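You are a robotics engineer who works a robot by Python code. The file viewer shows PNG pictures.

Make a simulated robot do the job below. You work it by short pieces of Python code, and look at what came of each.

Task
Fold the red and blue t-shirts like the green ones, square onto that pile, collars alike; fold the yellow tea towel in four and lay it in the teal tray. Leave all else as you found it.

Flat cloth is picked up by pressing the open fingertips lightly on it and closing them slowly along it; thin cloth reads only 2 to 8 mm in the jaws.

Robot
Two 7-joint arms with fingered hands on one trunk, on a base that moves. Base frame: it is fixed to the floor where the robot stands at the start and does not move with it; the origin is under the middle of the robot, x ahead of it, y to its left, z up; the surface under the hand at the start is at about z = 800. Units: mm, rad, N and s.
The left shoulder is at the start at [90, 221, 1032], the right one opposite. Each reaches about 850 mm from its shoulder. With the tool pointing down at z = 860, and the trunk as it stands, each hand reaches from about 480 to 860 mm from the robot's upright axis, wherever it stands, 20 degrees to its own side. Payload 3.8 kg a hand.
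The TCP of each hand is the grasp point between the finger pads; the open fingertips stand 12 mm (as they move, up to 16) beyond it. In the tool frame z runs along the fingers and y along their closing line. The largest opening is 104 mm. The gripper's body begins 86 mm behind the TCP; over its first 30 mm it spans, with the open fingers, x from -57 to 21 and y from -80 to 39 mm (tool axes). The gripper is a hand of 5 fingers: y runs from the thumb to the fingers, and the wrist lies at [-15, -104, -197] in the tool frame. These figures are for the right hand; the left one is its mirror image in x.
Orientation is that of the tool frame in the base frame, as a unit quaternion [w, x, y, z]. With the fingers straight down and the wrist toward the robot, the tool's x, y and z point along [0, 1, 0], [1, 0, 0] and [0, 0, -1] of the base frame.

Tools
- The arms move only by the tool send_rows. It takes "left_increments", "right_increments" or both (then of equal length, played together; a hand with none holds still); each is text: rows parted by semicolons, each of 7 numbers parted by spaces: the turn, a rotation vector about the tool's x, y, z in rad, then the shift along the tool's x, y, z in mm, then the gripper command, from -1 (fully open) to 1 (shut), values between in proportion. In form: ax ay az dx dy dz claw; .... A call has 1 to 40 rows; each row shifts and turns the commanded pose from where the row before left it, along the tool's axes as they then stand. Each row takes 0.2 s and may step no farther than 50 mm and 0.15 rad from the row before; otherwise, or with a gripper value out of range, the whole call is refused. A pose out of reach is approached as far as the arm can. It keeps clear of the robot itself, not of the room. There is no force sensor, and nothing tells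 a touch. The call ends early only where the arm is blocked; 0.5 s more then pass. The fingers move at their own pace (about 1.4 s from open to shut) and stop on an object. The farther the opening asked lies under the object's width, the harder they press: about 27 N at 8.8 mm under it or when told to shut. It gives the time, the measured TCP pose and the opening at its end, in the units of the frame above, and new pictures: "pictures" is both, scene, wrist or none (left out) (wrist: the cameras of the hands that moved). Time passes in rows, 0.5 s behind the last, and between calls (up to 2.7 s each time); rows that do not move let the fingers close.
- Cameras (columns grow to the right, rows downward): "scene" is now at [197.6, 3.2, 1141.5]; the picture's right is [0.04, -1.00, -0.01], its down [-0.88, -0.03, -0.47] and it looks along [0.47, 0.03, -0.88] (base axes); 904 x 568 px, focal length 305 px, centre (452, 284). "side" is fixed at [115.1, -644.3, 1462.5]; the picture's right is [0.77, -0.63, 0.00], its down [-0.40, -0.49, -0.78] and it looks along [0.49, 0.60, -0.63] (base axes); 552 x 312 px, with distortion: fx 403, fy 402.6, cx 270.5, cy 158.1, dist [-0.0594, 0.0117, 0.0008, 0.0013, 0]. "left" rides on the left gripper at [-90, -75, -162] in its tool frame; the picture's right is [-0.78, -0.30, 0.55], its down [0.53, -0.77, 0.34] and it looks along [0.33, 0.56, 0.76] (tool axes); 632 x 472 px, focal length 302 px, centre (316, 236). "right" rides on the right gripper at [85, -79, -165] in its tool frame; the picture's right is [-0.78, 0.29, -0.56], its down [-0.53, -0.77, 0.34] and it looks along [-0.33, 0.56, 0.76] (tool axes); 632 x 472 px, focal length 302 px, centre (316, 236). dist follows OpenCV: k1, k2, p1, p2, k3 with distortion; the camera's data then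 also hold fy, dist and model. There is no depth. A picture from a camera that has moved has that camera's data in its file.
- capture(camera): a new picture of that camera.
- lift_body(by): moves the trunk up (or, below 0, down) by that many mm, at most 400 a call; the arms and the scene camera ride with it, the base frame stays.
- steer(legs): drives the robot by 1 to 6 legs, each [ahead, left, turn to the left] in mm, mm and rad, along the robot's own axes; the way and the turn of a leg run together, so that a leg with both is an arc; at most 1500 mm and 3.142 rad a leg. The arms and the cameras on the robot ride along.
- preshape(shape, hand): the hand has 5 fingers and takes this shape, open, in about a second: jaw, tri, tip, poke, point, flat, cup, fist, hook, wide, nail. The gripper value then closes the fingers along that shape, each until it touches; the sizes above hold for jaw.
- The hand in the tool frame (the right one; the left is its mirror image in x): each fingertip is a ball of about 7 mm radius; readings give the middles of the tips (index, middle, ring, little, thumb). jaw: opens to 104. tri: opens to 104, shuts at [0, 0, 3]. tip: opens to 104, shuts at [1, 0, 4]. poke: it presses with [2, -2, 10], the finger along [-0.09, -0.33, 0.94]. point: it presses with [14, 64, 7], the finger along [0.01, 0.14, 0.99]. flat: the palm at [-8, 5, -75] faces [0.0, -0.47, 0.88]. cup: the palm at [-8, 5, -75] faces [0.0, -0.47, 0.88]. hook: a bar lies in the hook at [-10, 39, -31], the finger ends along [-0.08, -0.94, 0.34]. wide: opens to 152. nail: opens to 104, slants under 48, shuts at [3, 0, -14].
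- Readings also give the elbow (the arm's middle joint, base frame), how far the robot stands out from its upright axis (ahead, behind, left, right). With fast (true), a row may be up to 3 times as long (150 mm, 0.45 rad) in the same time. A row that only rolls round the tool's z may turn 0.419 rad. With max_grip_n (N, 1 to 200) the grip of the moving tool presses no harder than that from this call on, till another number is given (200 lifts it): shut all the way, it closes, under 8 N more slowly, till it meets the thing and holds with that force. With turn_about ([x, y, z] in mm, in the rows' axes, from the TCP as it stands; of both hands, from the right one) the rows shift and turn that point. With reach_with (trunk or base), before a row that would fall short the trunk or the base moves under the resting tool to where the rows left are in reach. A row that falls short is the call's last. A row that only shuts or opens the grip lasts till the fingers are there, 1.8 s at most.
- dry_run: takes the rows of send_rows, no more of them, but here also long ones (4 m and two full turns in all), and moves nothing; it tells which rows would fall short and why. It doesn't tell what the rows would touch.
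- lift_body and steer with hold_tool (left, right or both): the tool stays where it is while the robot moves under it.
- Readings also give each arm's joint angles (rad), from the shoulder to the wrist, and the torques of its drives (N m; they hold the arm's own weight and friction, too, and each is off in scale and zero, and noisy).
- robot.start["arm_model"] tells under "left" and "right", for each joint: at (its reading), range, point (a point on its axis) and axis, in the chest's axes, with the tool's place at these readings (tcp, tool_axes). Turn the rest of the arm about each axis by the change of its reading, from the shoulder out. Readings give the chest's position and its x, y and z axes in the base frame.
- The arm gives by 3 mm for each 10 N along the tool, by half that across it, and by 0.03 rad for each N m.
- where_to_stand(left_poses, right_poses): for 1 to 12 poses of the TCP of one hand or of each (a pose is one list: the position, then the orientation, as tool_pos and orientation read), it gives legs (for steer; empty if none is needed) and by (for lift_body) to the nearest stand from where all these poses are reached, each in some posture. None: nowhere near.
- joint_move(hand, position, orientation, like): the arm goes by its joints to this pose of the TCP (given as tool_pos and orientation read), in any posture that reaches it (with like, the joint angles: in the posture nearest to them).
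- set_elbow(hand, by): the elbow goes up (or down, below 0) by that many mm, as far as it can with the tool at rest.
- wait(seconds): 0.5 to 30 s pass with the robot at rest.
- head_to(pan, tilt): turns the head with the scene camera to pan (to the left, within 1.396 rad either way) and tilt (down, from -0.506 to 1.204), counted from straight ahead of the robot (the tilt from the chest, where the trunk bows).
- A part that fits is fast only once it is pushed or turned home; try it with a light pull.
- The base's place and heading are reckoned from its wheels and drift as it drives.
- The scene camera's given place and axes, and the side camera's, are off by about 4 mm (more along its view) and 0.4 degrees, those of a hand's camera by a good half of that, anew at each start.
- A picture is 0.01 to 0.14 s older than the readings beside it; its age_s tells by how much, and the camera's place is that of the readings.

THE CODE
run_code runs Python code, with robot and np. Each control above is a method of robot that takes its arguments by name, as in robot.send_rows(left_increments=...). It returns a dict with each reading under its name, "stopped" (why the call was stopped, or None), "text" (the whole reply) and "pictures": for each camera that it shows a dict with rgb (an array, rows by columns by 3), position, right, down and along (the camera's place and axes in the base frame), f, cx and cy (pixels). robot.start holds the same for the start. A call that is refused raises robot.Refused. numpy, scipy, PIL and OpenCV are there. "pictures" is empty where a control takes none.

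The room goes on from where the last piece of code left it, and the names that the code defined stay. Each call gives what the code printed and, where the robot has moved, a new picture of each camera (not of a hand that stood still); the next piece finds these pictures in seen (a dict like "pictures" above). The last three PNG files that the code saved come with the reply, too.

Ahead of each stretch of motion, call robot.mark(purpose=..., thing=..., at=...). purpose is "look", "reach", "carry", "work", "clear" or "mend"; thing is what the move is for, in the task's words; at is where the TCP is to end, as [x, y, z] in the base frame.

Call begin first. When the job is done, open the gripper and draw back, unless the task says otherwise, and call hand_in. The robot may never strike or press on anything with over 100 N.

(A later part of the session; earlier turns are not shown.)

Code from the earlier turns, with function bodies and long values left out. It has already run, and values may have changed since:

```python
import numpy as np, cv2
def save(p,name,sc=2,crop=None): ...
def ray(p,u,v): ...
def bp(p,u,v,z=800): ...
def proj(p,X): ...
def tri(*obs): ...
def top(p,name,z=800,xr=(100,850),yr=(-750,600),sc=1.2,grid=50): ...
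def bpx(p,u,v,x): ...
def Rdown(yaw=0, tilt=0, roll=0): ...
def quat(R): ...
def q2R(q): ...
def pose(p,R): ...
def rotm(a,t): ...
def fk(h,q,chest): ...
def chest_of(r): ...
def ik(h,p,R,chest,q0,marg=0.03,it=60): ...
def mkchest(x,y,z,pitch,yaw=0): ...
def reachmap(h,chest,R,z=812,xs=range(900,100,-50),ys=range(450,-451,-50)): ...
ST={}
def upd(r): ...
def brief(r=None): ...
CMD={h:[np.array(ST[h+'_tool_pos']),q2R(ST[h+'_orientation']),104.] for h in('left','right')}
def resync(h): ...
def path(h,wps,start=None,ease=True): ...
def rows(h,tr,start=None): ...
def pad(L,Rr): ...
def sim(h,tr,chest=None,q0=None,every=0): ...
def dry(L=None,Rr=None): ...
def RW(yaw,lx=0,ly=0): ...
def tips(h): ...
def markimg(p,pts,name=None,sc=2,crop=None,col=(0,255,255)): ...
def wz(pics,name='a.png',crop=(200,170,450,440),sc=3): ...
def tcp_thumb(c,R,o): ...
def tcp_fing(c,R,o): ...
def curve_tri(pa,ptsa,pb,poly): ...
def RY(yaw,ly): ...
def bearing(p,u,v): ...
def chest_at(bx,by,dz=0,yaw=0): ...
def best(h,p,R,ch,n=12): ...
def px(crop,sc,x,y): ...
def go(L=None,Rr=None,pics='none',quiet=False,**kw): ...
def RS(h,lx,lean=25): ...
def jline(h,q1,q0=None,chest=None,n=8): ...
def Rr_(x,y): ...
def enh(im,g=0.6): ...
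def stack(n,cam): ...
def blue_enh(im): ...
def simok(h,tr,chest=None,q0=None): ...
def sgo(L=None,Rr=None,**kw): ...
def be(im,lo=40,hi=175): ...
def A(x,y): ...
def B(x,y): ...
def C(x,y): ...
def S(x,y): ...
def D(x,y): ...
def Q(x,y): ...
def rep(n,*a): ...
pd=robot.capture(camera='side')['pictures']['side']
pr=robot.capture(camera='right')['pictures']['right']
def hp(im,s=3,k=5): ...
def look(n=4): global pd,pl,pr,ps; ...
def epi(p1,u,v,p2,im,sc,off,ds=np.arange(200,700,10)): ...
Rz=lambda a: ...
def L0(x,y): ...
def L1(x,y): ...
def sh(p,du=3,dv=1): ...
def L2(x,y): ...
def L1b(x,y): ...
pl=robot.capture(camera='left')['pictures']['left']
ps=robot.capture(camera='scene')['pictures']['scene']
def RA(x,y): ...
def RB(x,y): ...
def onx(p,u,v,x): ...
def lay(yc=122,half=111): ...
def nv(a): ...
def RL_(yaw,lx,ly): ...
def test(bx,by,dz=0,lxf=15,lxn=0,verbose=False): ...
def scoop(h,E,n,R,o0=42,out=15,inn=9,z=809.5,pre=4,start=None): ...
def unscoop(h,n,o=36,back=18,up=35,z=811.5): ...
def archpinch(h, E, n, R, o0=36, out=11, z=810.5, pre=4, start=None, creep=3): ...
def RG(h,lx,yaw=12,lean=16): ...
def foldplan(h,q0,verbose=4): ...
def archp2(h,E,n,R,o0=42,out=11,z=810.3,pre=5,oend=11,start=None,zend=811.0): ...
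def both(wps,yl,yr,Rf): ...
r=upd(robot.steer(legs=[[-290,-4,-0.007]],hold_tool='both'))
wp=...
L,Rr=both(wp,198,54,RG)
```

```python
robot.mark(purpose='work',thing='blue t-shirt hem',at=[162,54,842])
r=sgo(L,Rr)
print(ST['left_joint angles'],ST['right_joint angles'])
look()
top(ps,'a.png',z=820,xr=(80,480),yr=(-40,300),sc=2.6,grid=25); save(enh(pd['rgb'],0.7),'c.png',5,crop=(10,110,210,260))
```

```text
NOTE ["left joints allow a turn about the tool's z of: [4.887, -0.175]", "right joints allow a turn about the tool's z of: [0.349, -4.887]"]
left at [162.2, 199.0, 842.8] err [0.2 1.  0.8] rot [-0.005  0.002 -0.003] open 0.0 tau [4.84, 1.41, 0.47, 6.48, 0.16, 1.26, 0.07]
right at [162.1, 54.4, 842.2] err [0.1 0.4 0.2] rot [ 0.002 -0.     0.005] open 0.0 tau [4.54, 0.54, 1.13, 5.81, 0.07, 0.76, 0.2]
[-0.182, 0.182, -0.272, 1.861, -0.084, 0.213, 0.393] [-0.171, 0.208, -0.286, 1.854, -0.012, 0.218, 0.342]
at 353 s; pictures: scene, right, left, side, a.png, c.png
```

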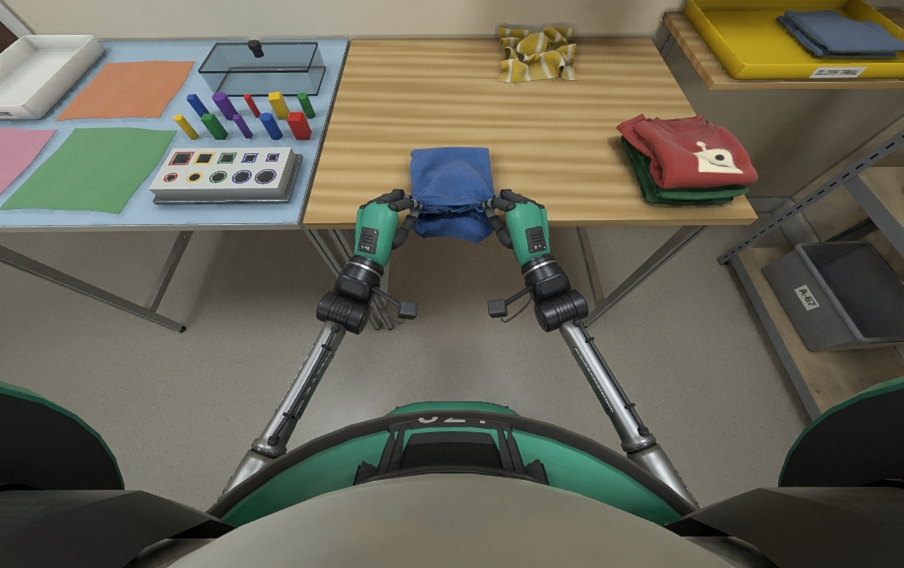

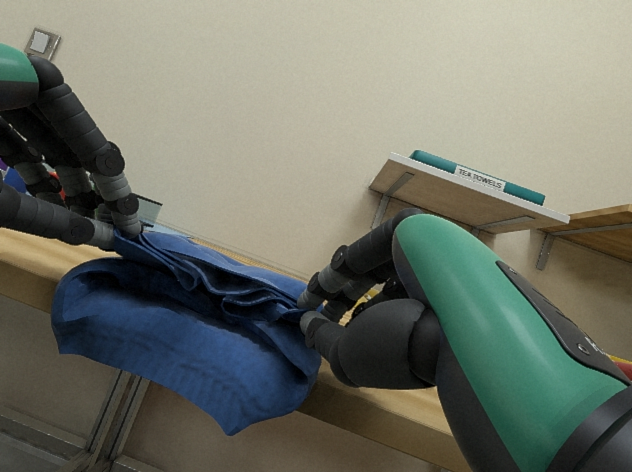

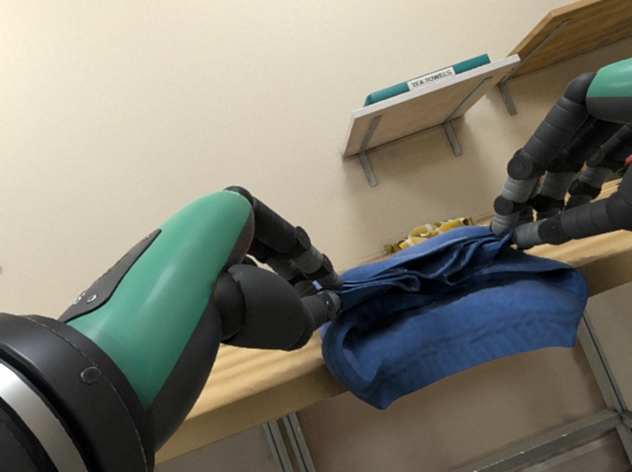

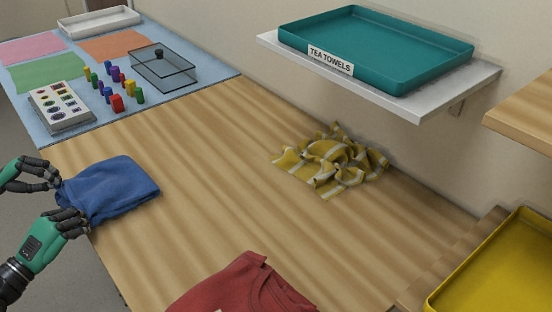

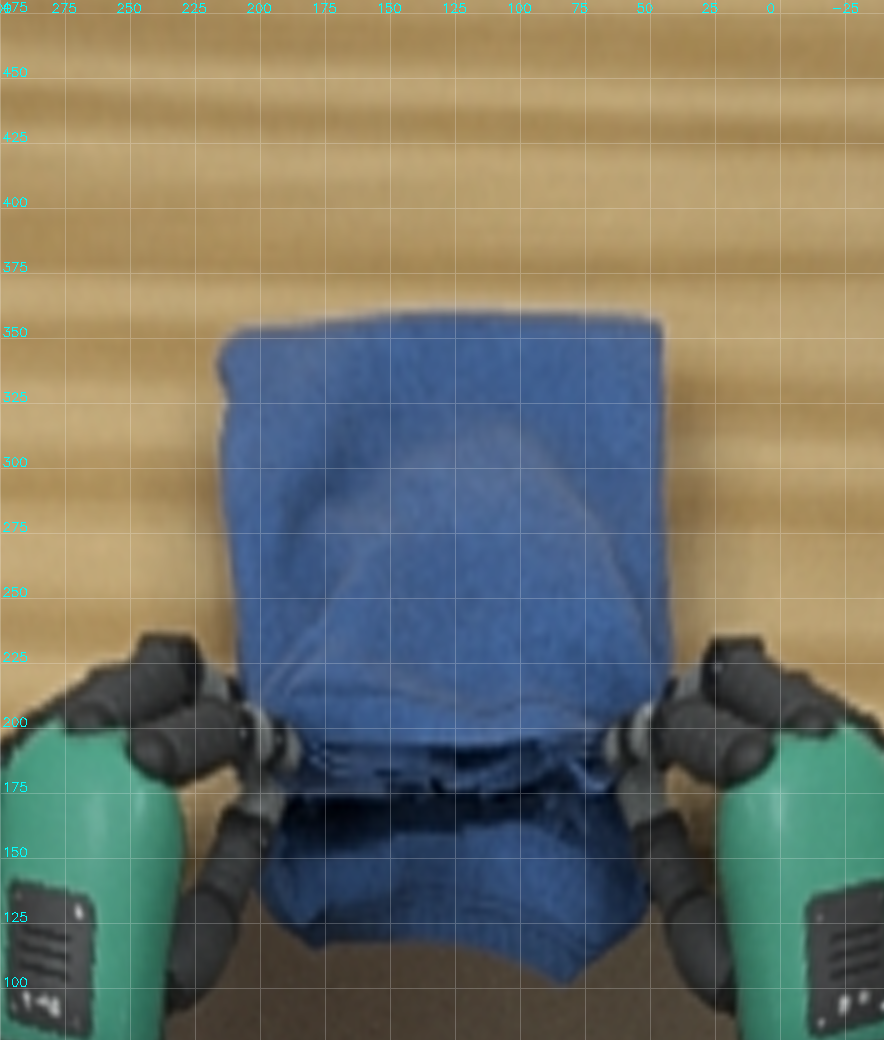

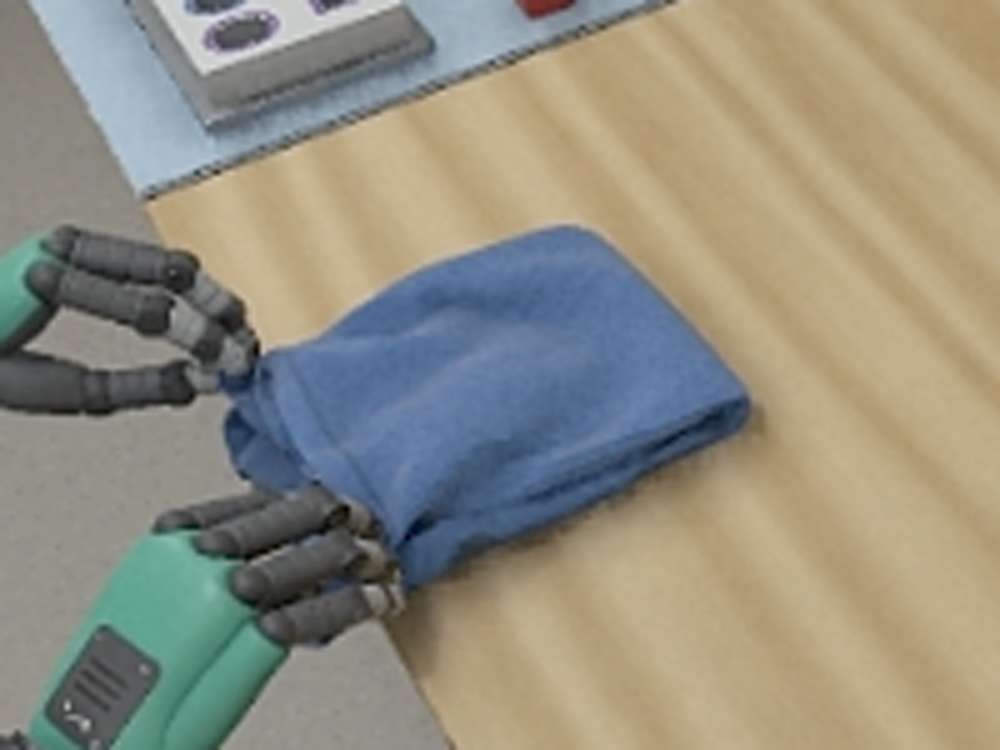

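```python
save(enh(stack(4,'left'),0.55),'a.png',3.4,crop=(290,200,600,420)); save(enh(stack(4,'right'),0.55),'b.png',3.4,crop=(40,200,360,450))
save(enh(stack(4,'scene'),0.6),'c.png',8,crop=(385,170,520,250))
print(ST['left_fingertips'],ST['right_fingertips'])
```

```text
[[-5.6, 6.5, 3.8], [11.5, 5.4, 2.9], [28.0, 1.3, 0.3], [41.6, 3.1, -11.2], [-0.5, -3.7, 1.8]] [[5.9, 8.7, 5.8], [-11.0, 7.1, 3.6], [-26.9, 0.3, 0.4], [-43.4, 3.7, -11.4], [0.2, -2.7, 1.3]]
at 353 s; pictures: a.png, b.png, c.png
```

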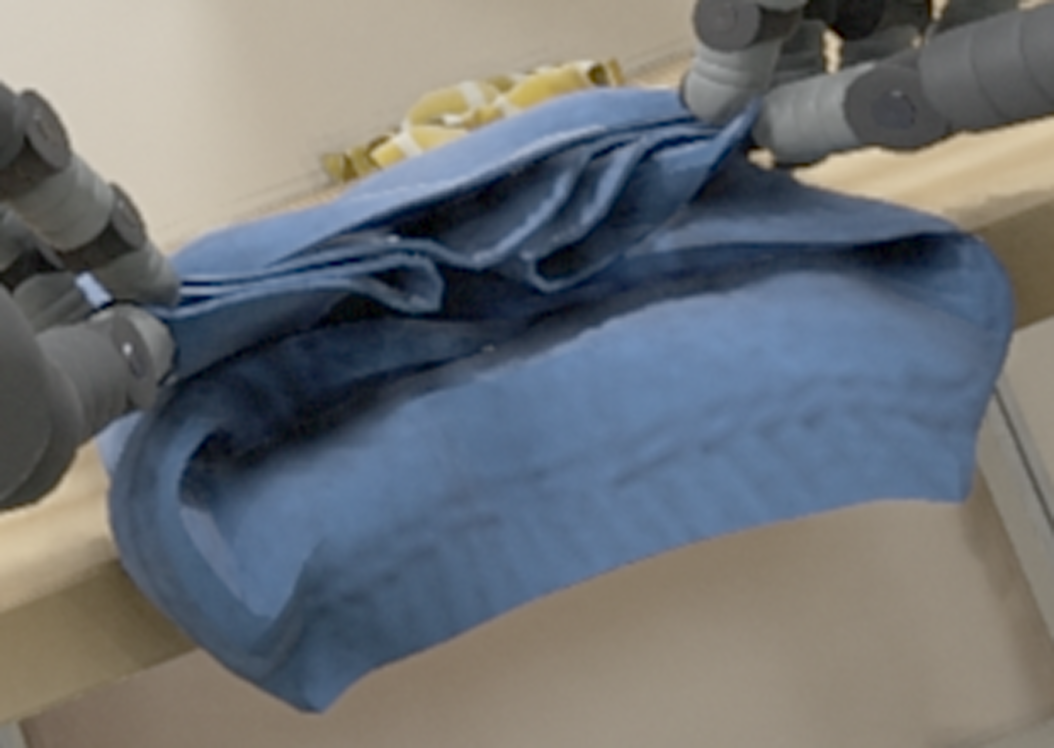

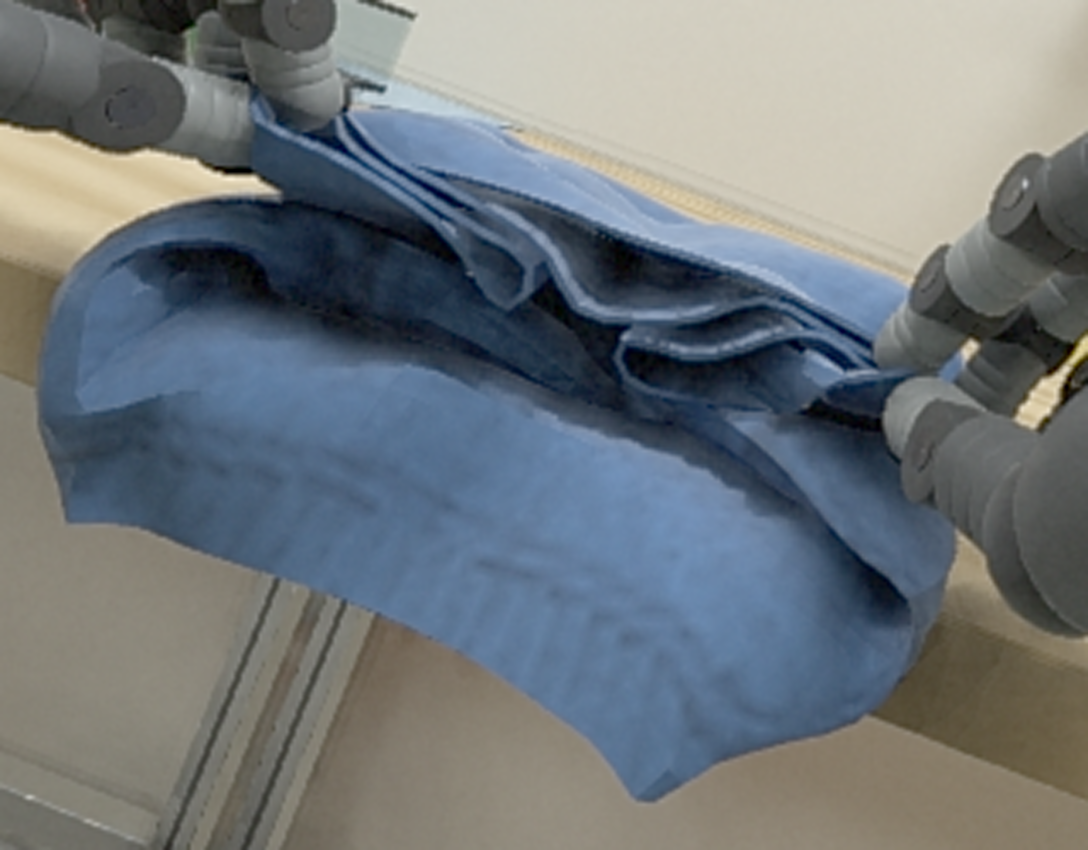

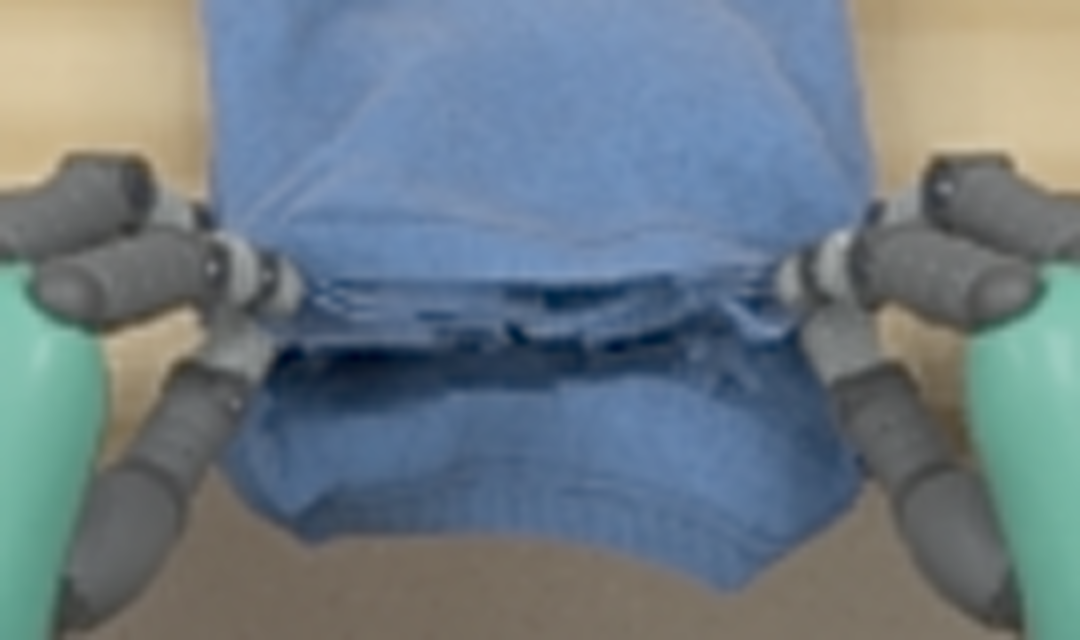

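```python
L,Rr=both([(5,139,833,(62,0,25),0)],199,53,RG)
robot.mark(purpose='work',thing='blue t-shirt hem',at=[139,53,833])
r=sgo(L,Rr)
look()
top(ps,'a.png',z=820,xr=(80,480),yr=(-40,300),sc=2.6,grid=25); save(enh(pd['rgb'],0.7),'c.png',5,crop=(10,110,210,260))
save(enh(pr['rgb'],0.55),'b.png',3,crop=(20,180,380,472))
```

```text
NOTE ["left joints allow a turn about the tool's z of: [4.887, -0.349]", "right joints allow a turn about the tool's z of: [0.349, -4.887]"]
left at [138.6, 199.8, 833.4] err [-0.4  0.8  0.4] rot [-0.002  0.001 -0.001] open 0.0 tau [4.39, 1.23, 0.91, 6.06, 0.17, 1.35, -0.01]
right at [138.8, 53.5, 833.2] err [-0.2  0.5  0.2] rot [ 0.002 -0.005  0.002] open 0.0 tau [3.58, -0.3, 1.13, 5.54, 0.03, 0.89, 0.18]
at 355 s; pictures: scene, right, left, side, a.png, c.png, b.png
```

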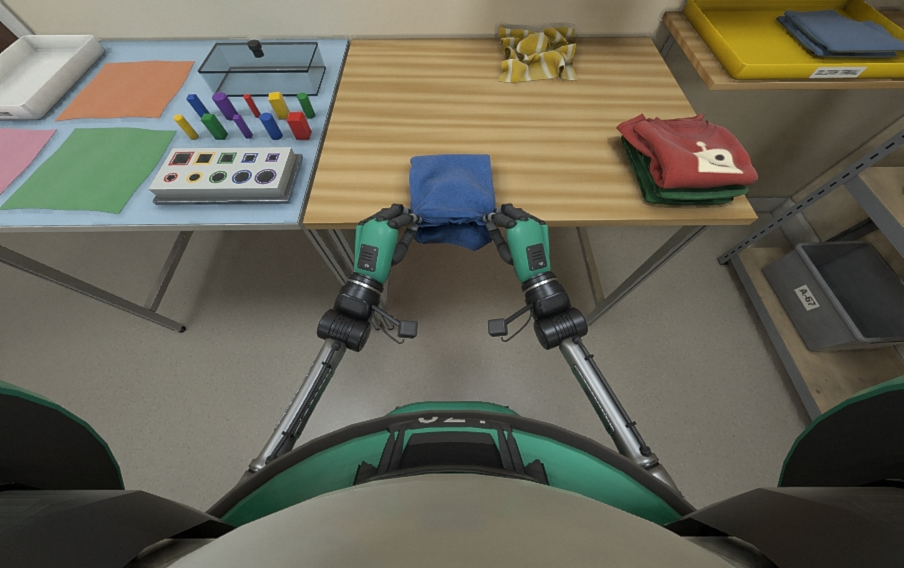

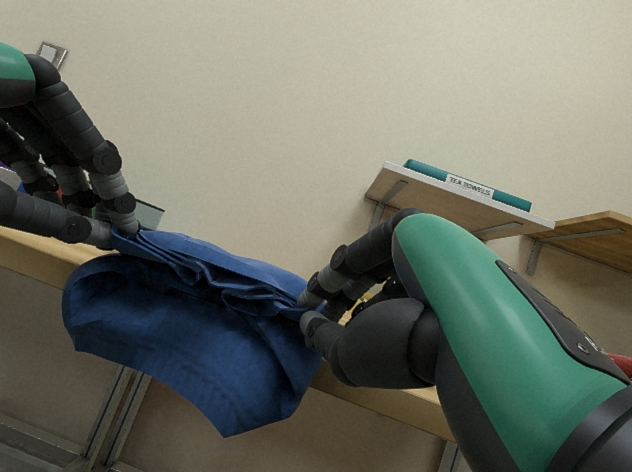

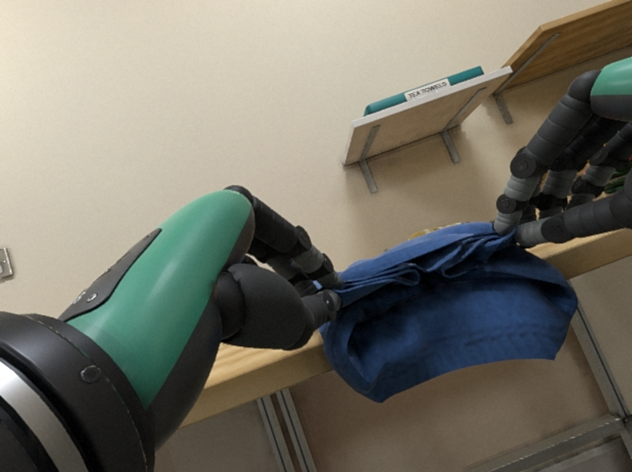

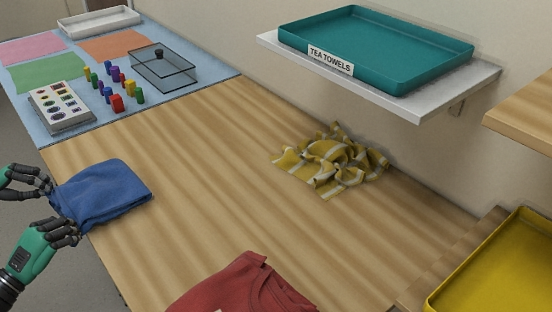

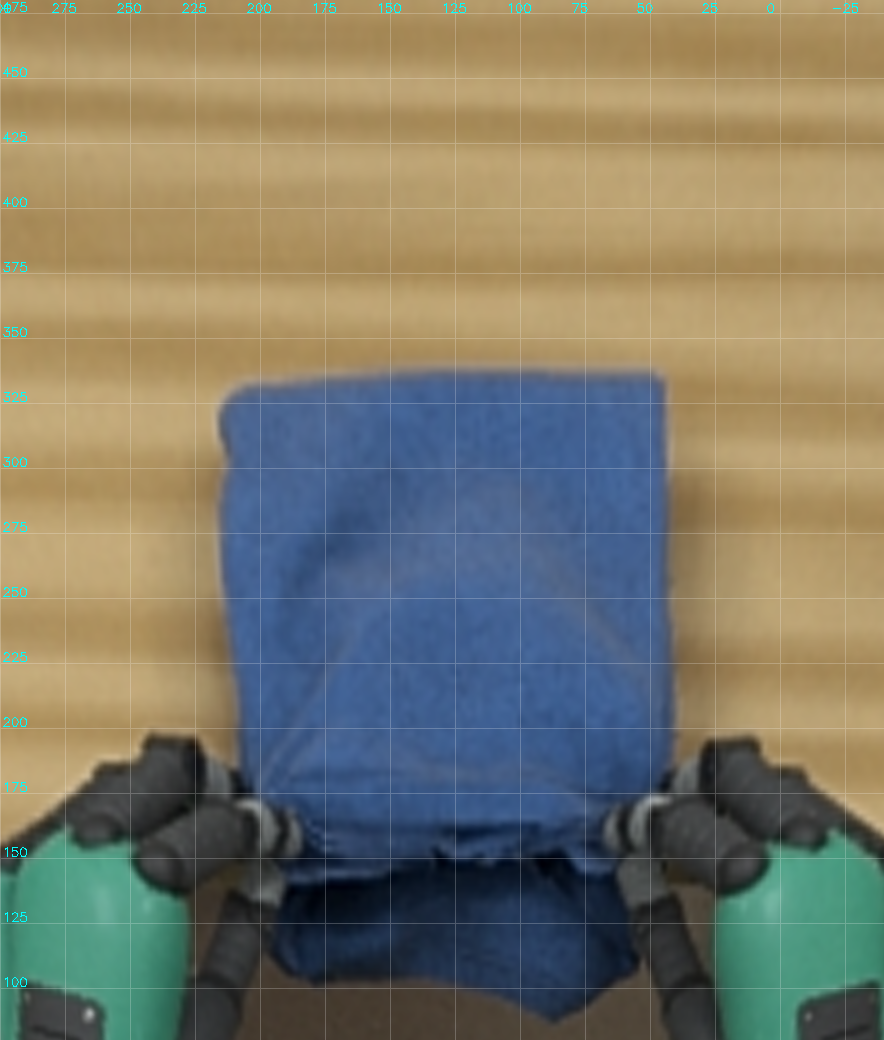

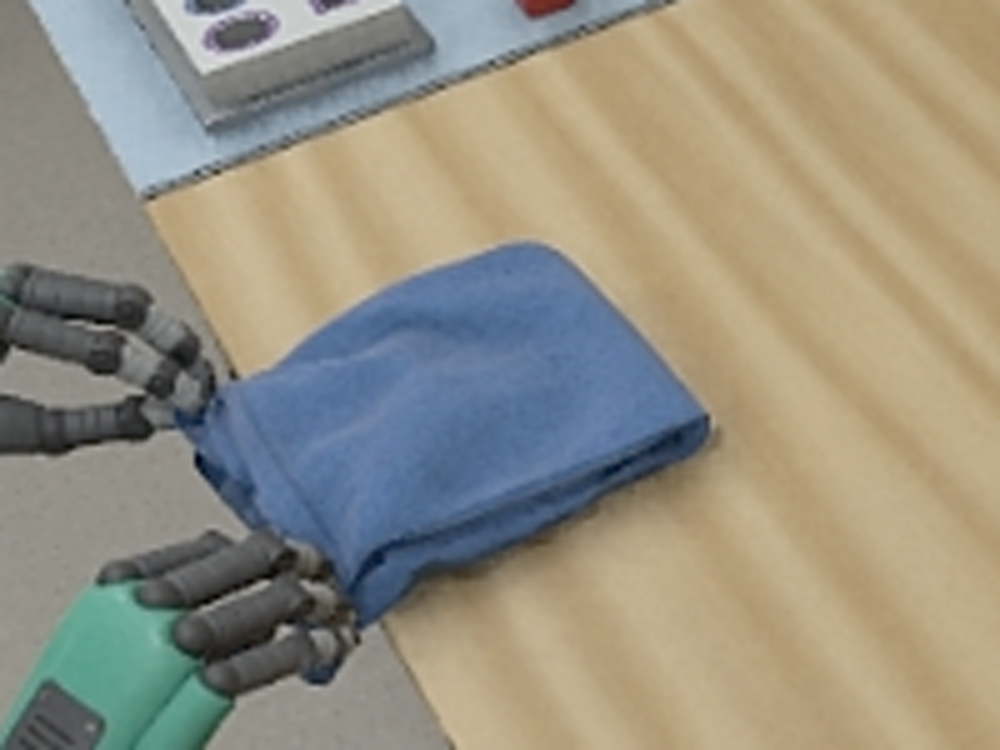

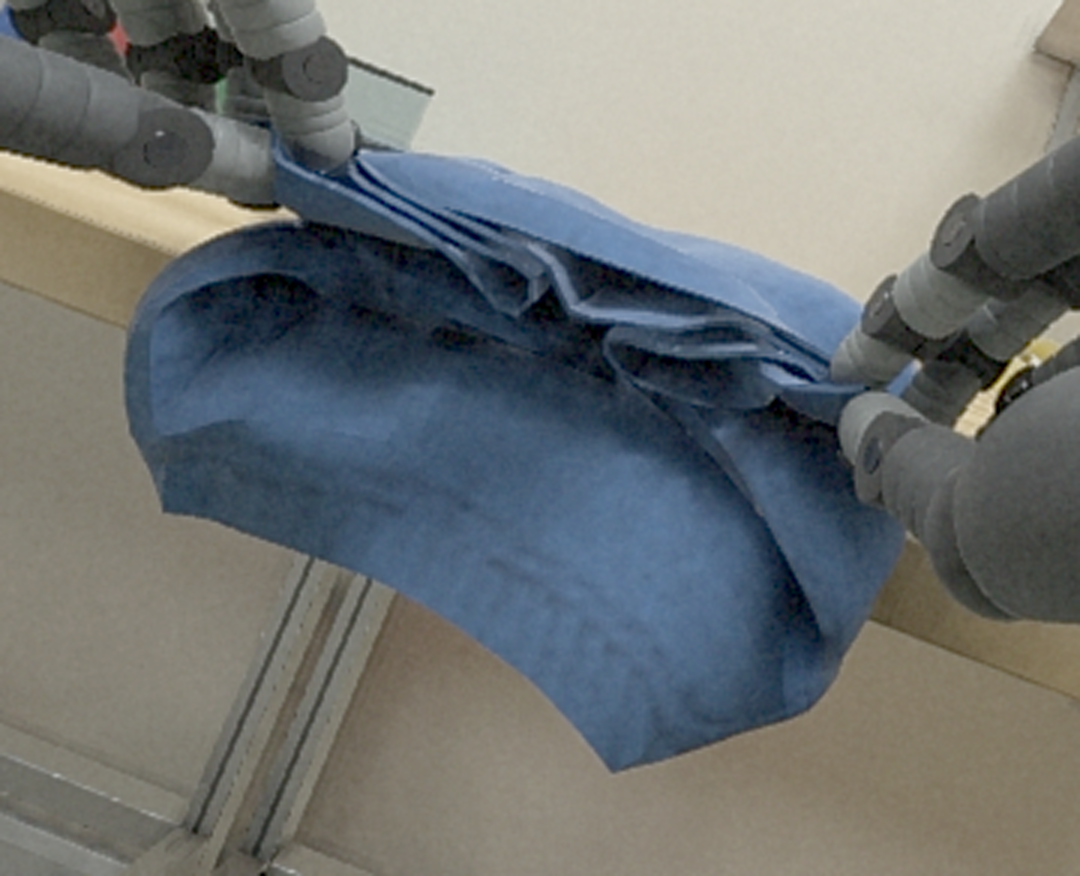

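```python
L,Rr=both([(3,131,828,(63,0,25),0),(3,127,828,(64,0,25),26),(4,96,822,(68,0,25),60)],199,53,RG)
robot.mark(purpose='clear',thing='blue t-shirt hem',at=[96,53,822])
r=sgo(L,Rr)
look()
top(ps,'a.png',z=820,xr=(60,400),yr=(-40,300),sc=2.6,grid=25); 
save(enh(pl['rgb'],0.55),'b.png',2.6,crop=(260,170,632,440)); save(enh(pr['rgb'],0.55),'c.png',2.6,crop=(20,180,380,472))
```

```text
NOTE ["left joints allow a turn about the tool's z of: [4.712, -0.349]", "right joints allow a turn about the tool's z of: [0.349, -4.712]"]
left at [95.4, 200.0, 822.5] err [-0.6  1.   0.5] rot [0.001 0.001 0.001] open 54.4 tau [2.62, 0.89, -0.22, 5.43, 0.13, 1.24, 0.08]
right at [96.4, 53.2, 822.3] err [0.4 0.2 0.3] rot [-0.    -0.001  0.001] open 56.2 tau [2.32, 0.48, 0.67, 5.38, 0.06, 0.81, 0.19]
at 358 s; pictures: scene, right, left, side, a.png, b.png, c.png
```

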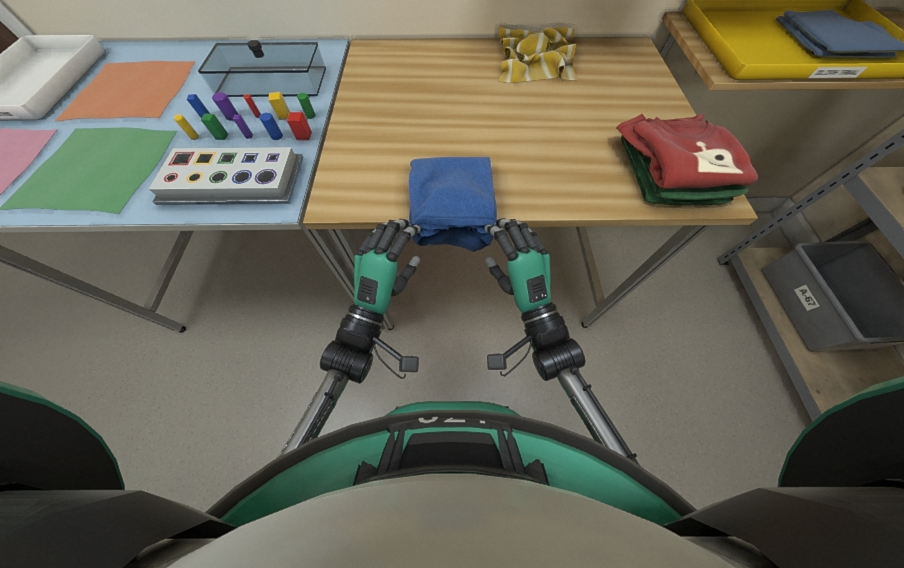

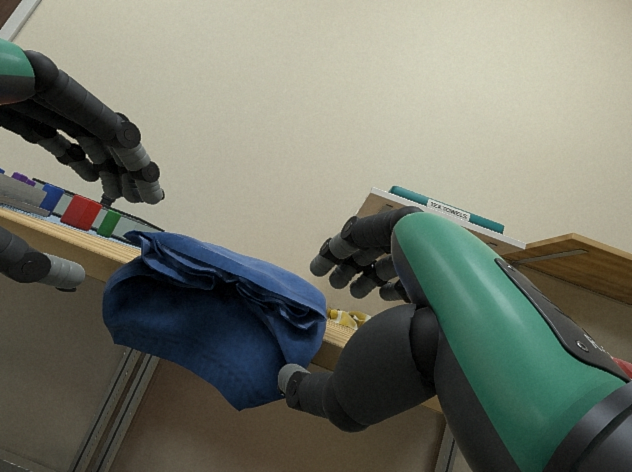

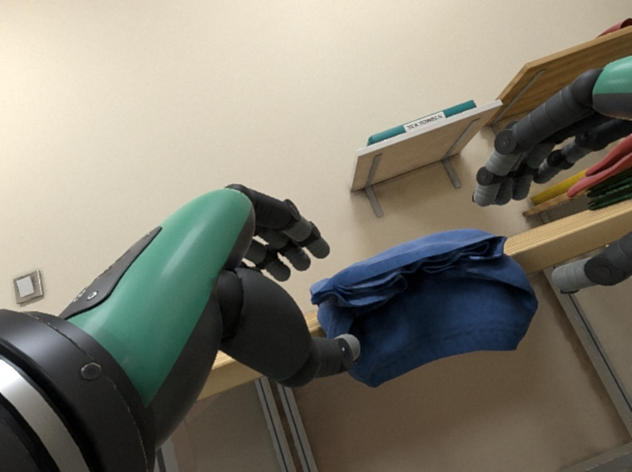

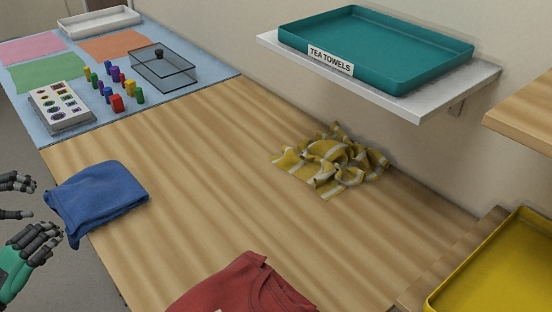

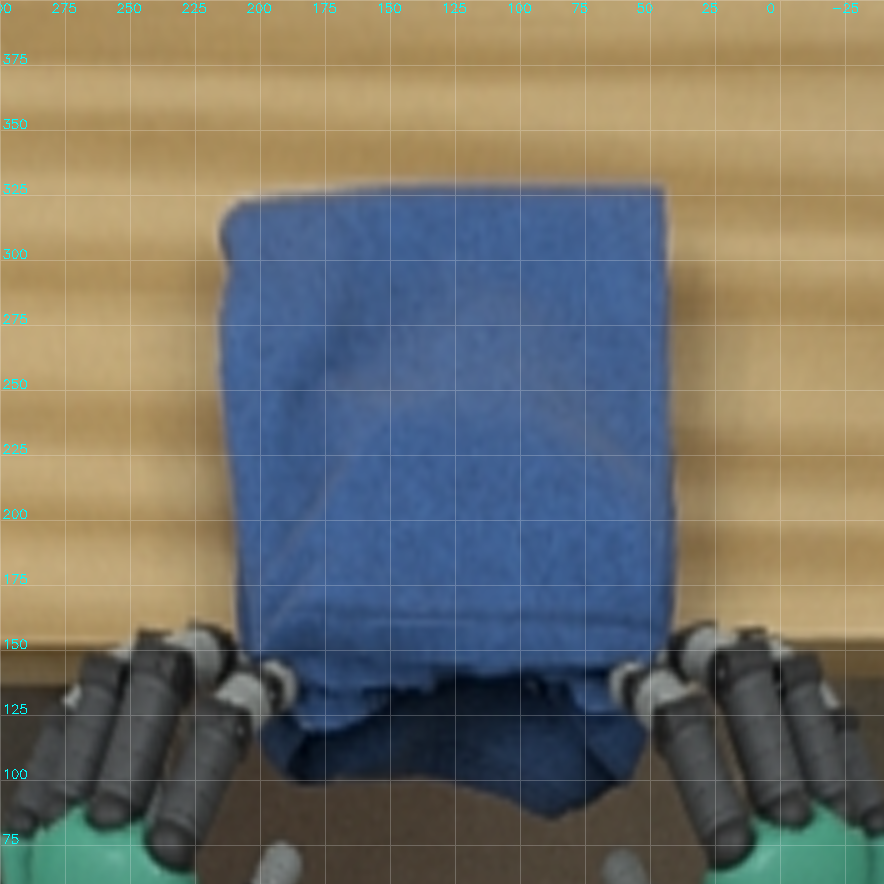

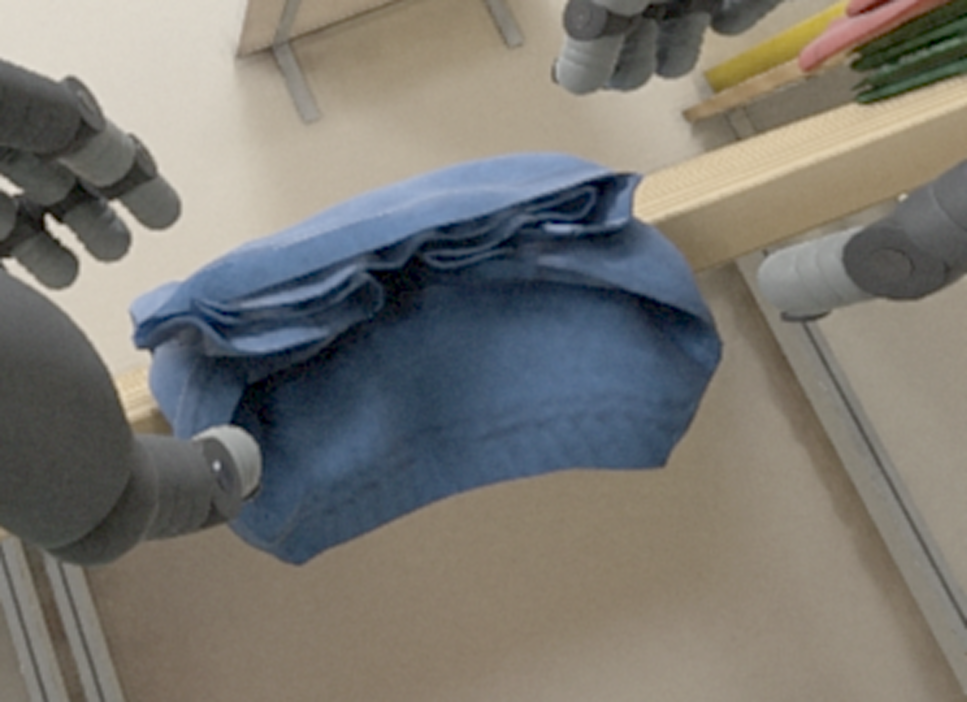

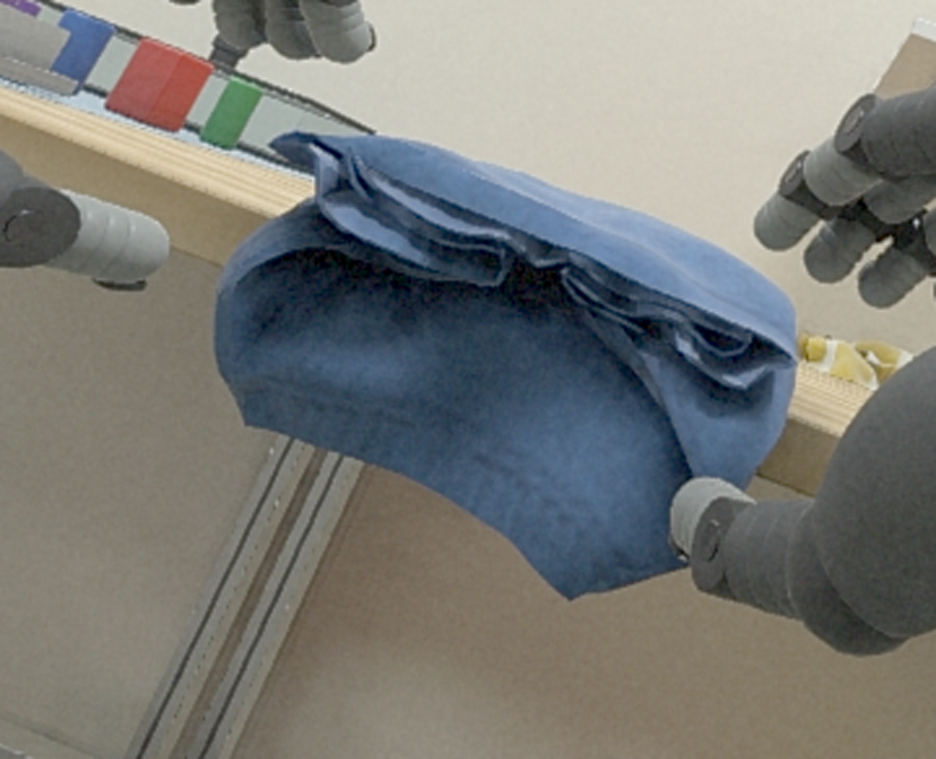

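```python
Pl=sh(pl,3,1); Pr=sh(pr,7,0)
def Lp(u,v): return (Pl,260+u/2.6,170+v/2.6)
def Rp(u,v): return (Pr,20+u/2.6,180+v/2.6)
print('neck L',tri(Lp(300,563),Rp(246,424)))
print('neck R',tri(Lp(665,465),Rp(570,600)))
print('hem corner R',tri(Lp(640,176),Rp(794,358)))
print('hem corner L',tri(Lp(135,325),Rp(300,133)))
print('hem mid',tri(Lp(385,270),Rp(512,255)))
print('shoulder R',tri(Lp(720,350),Rp(722,530)))
top(ps,'a.png',z=870,xr=(120,480),yr=(-520,-180),sc=2.6,grid=25)
top(pd,'b.png',z=870,xr=(120,480),yr=(-520,-180),sc=2.6,grid=25)
save(enh(ps['rgb'],0.7),'c.png',6,crop=(600,100,770,230))
```

```text
neck L (array([165.6, 190. , 743.6]), [array([-1.3, -3.1]), array([-1.8,  3. ])])
neck R (array([159.6,  78. , 733.3]), [array([-1.4, -2.1]), array([-0.9,  2.4])])
hem corner R (array([168.5,  38.1, 816.8]), [array([-2.3, -4.5]), array([-1.7,  4.9])])
hem corner L (array([159. , 212. , 829.6]), [array([-1.5, -4.3]), array([-2.1,  4.1])])
hem mid (array([155.1, 132.1, 817.4]), [array([-1.7, -3.9]), array([-1.7,  3.9])])
shoulder R (array([168. ,  42.2, 759.5]), [array([-4.1, -6.5]), array([-2.6,  7.3])])
at 358 s; pictures: a.png, b.png, c.png
```

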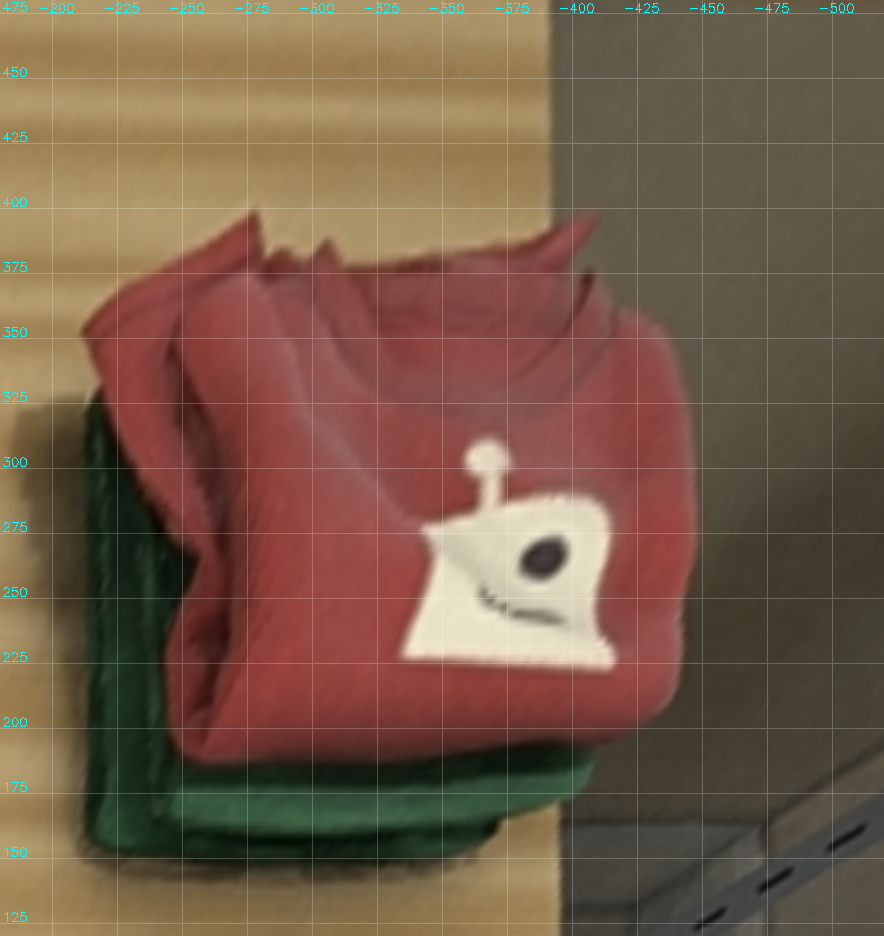

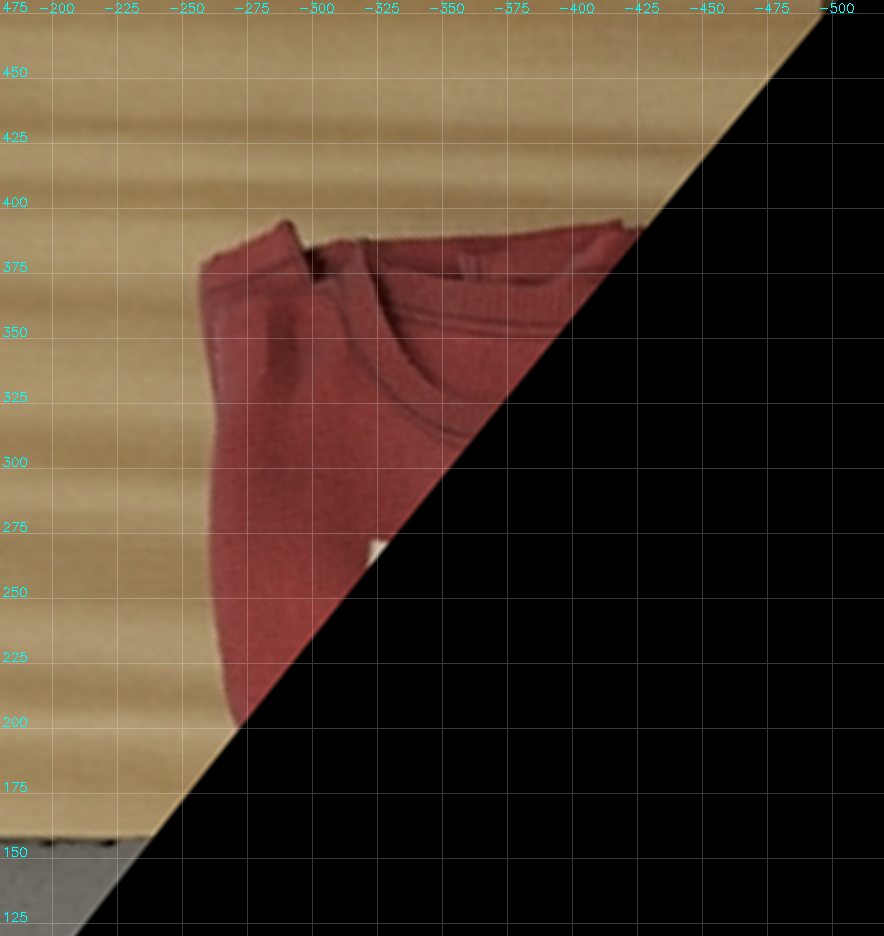

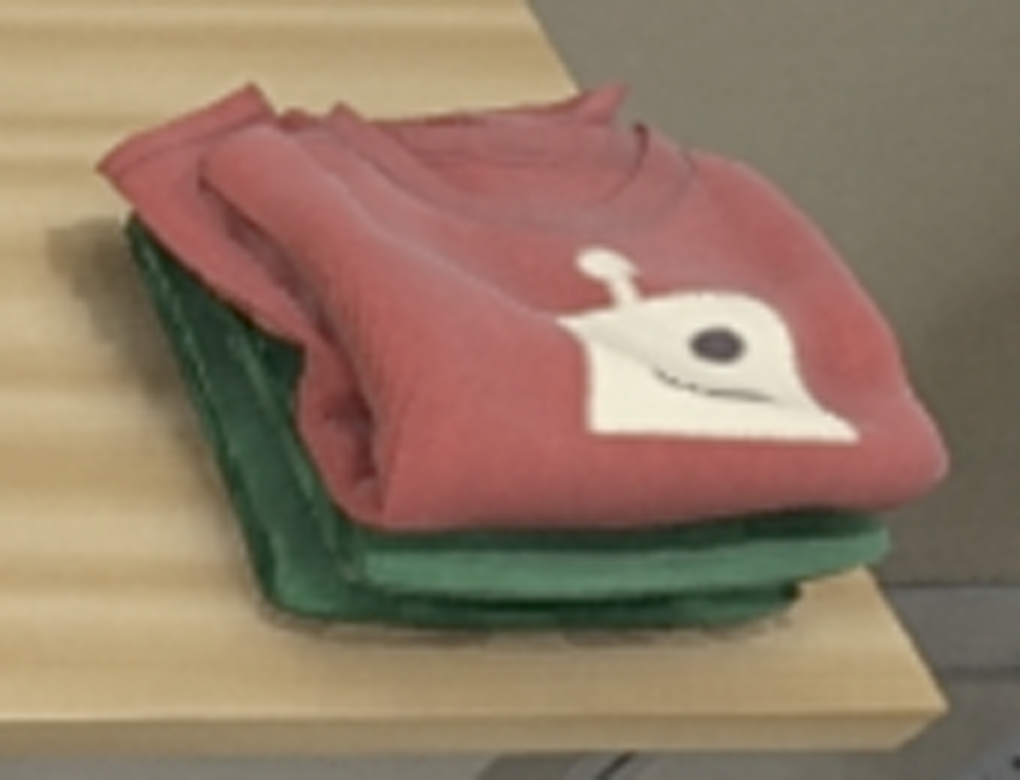

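```python
def thumbpath(h,y,wps,start=None):
    # waypoints given for the thumb tip
    p,R,o=start or CMD[h]; c0=p+R@np.array([0,-(o/2+7.5),2.7])
    t=path(h,[(n,(x,y,z),RS(h,lx),oo) for n,x,z,lx,oo in wps],start=[c0,R,o])
    return [[tcp_thumb(c,R,o),R,o] for c,R,o in t]
wp=[(5,92,740,82,104),(3,130,729,86,104),(3,182,731,86,104),(2,177,748,86,92),(2,161,765,84,74),(2,152,785,81,54),(3,152,802,78,38)]
L=thumbpath('left',194,wp); Rr=thumbpath('right',56,wp)
sim('left',L,every=5); sim('right',Rr); dry(L,Rr)
for t in Rr[6:]: print((t[0]+t[1]@np.array([0,-(t[2]/2+7.5),2.7])).round(),(t[0]+t[1]@np.array([-11,(t[2]/2+7),4])).round())
```

```text
0 [ 96. 198. 815.] [-0.34  0.13 -0.25  1.75 -0.12  0.63  0.28] elb [-394.  381.  895.] wr [-101.  295.  773.]
5 [104. 195. 794.] [-0.18  0.08 -0.25  1.42 -0.14  1.    0.2 ] elb [-351.  366.  881.] wr [-79. 292. 711.]
10 [184. 195. 791.] [ 0.11  0.04 -0.24  1.11 -0.14  1.08  0.22] elb [-266.  354.  876.] wr [  4. 292. 699.]
15 [158. 195. 815.] [-0.06  0.08 -0.25  1.4  -0.14  0.9   0.25] elb [-315.  365.  876.] wr [-27. 292. 734.]
left sim bad [] min elbow z 875 q end [-0.12  0.1  -0.25  1.55 -0.13  0.74  0.28]
right sim bad [] min elbow z 876 q end [-0.11  0.14 -0.28  1.55 -0.07  0.74  0.25]
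left 20 max step [21.795  0.049]
right 20 max step [21.795  0.049]
every row is in reach
left fingertips at the last pose, as now bent (base frame): [[164.0, 188.0, 864.0], [171.0, 204.0, 863.0], [174.0, 221.0, 862.0], [170.0, 239.0, 864.0], [151.0, 195.0, 792.0]]
right fingertips at the last pose, as now bent (base frame): [[164.0, 62.0, 865.0], [171.0, 47.0, 863.0], [174.0, 31.0, 863.0], [170.0, 11.0, 866.0], [150.0, 55.0, 791.0]]
[114.  56. 731.] [131.  47. 848.]
[130.  56. 729.] [144.  47. 847.]
[150.  56. 729.] [164.  47. 847.]
[172.  56. 730.] [186.  47. 848.]
[182.  56. 731.] [196.  47. 849.]
[180.  56. 738.] [194.  47. 850.]
[177.  56. 748.] [190.  47. 854.]
[169.  56. 756.] [184.  47. 853.]
[161.  56. 765.] [176.  47. 852.]
[155.  56. 775.] [171.  47. 853.]
[152.  56. 785.] [168.  47. 852.]
[152.  56. 792.] [169.  47. 853.]
[152.  56. 798.] [169.  47. 854.]
[152.  56. 802.] [169.  47. 852.]
at 358 s; pictures: scene, side
```

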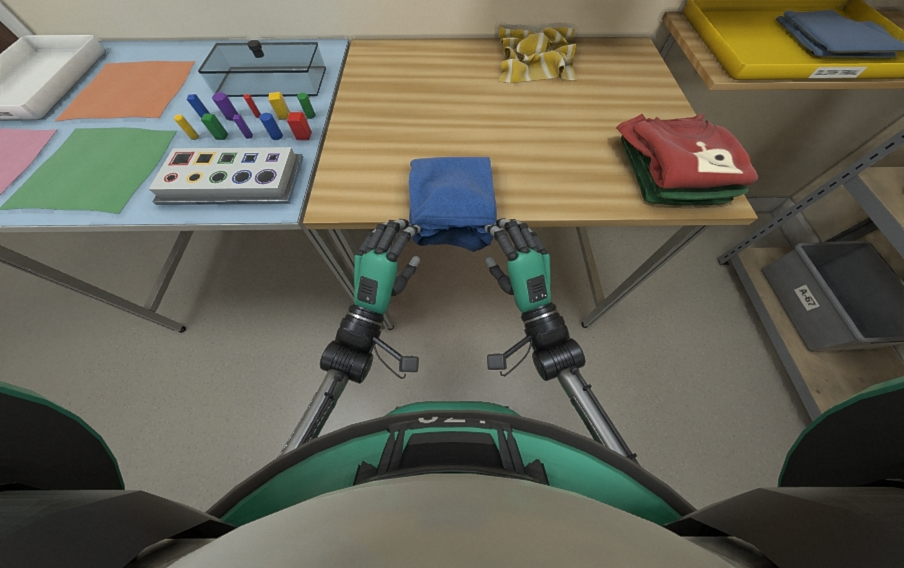

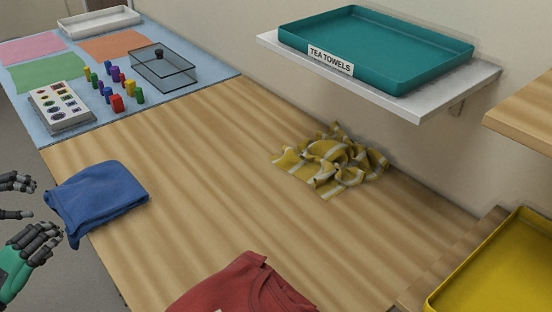

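```python
wp=[(5,92,740,82,104),(3,130,729,86,104),(3,176,731,86,104),(2,173,748,86,92),(2,160,765,84,74),(2,152,785,81,54),(3,152,802,78,38)]
L=thumbpath('left',194,wp); Rr=thumbpath('right',56,wp)
robot.mark(purpose='reach',thing='blue t-shirt',at=[float(a) for a in Rr[-1][0]])
r=sgo(L,Rr)
look()
top(ps,'a.png',z=820,xr=(60,400),yr=(-40,300),sc=2.6,grid=25); 
save(enh(pl['rgb'],0.55),'b.png',2.6,crop=(260,170,632,440)); save(enh(pr['rgb'],0.55),'c.png',2.6,crop=(0,180,380,472))
```

```text
NOTE ["left joints allow a turn about the tool's z of: [2.094, -0.698]", "right joints allow a turn about the tool's z of: [0.698, -2.094]"]
left at [155.0, 195.7, 828.9] err [-0.1  0.6  0.5] rot [-0.001 -0.002  0.001] open 41.1 tau [5.57, 0.86, 0.92, 5.61, -0.02, 1.31, 0.01]
right at [154.4, 55.2, 828.8] err [-0.7  0.3  0.4] rot [-0.001 -0.002 -0.002] open 38.5 tau [4.7, -0.26, 1.61, 5.41, -0.04, 0.84, 0.14]
at 363 s; pictures: scene, right, left, side, a.png, b.png, c.png
```

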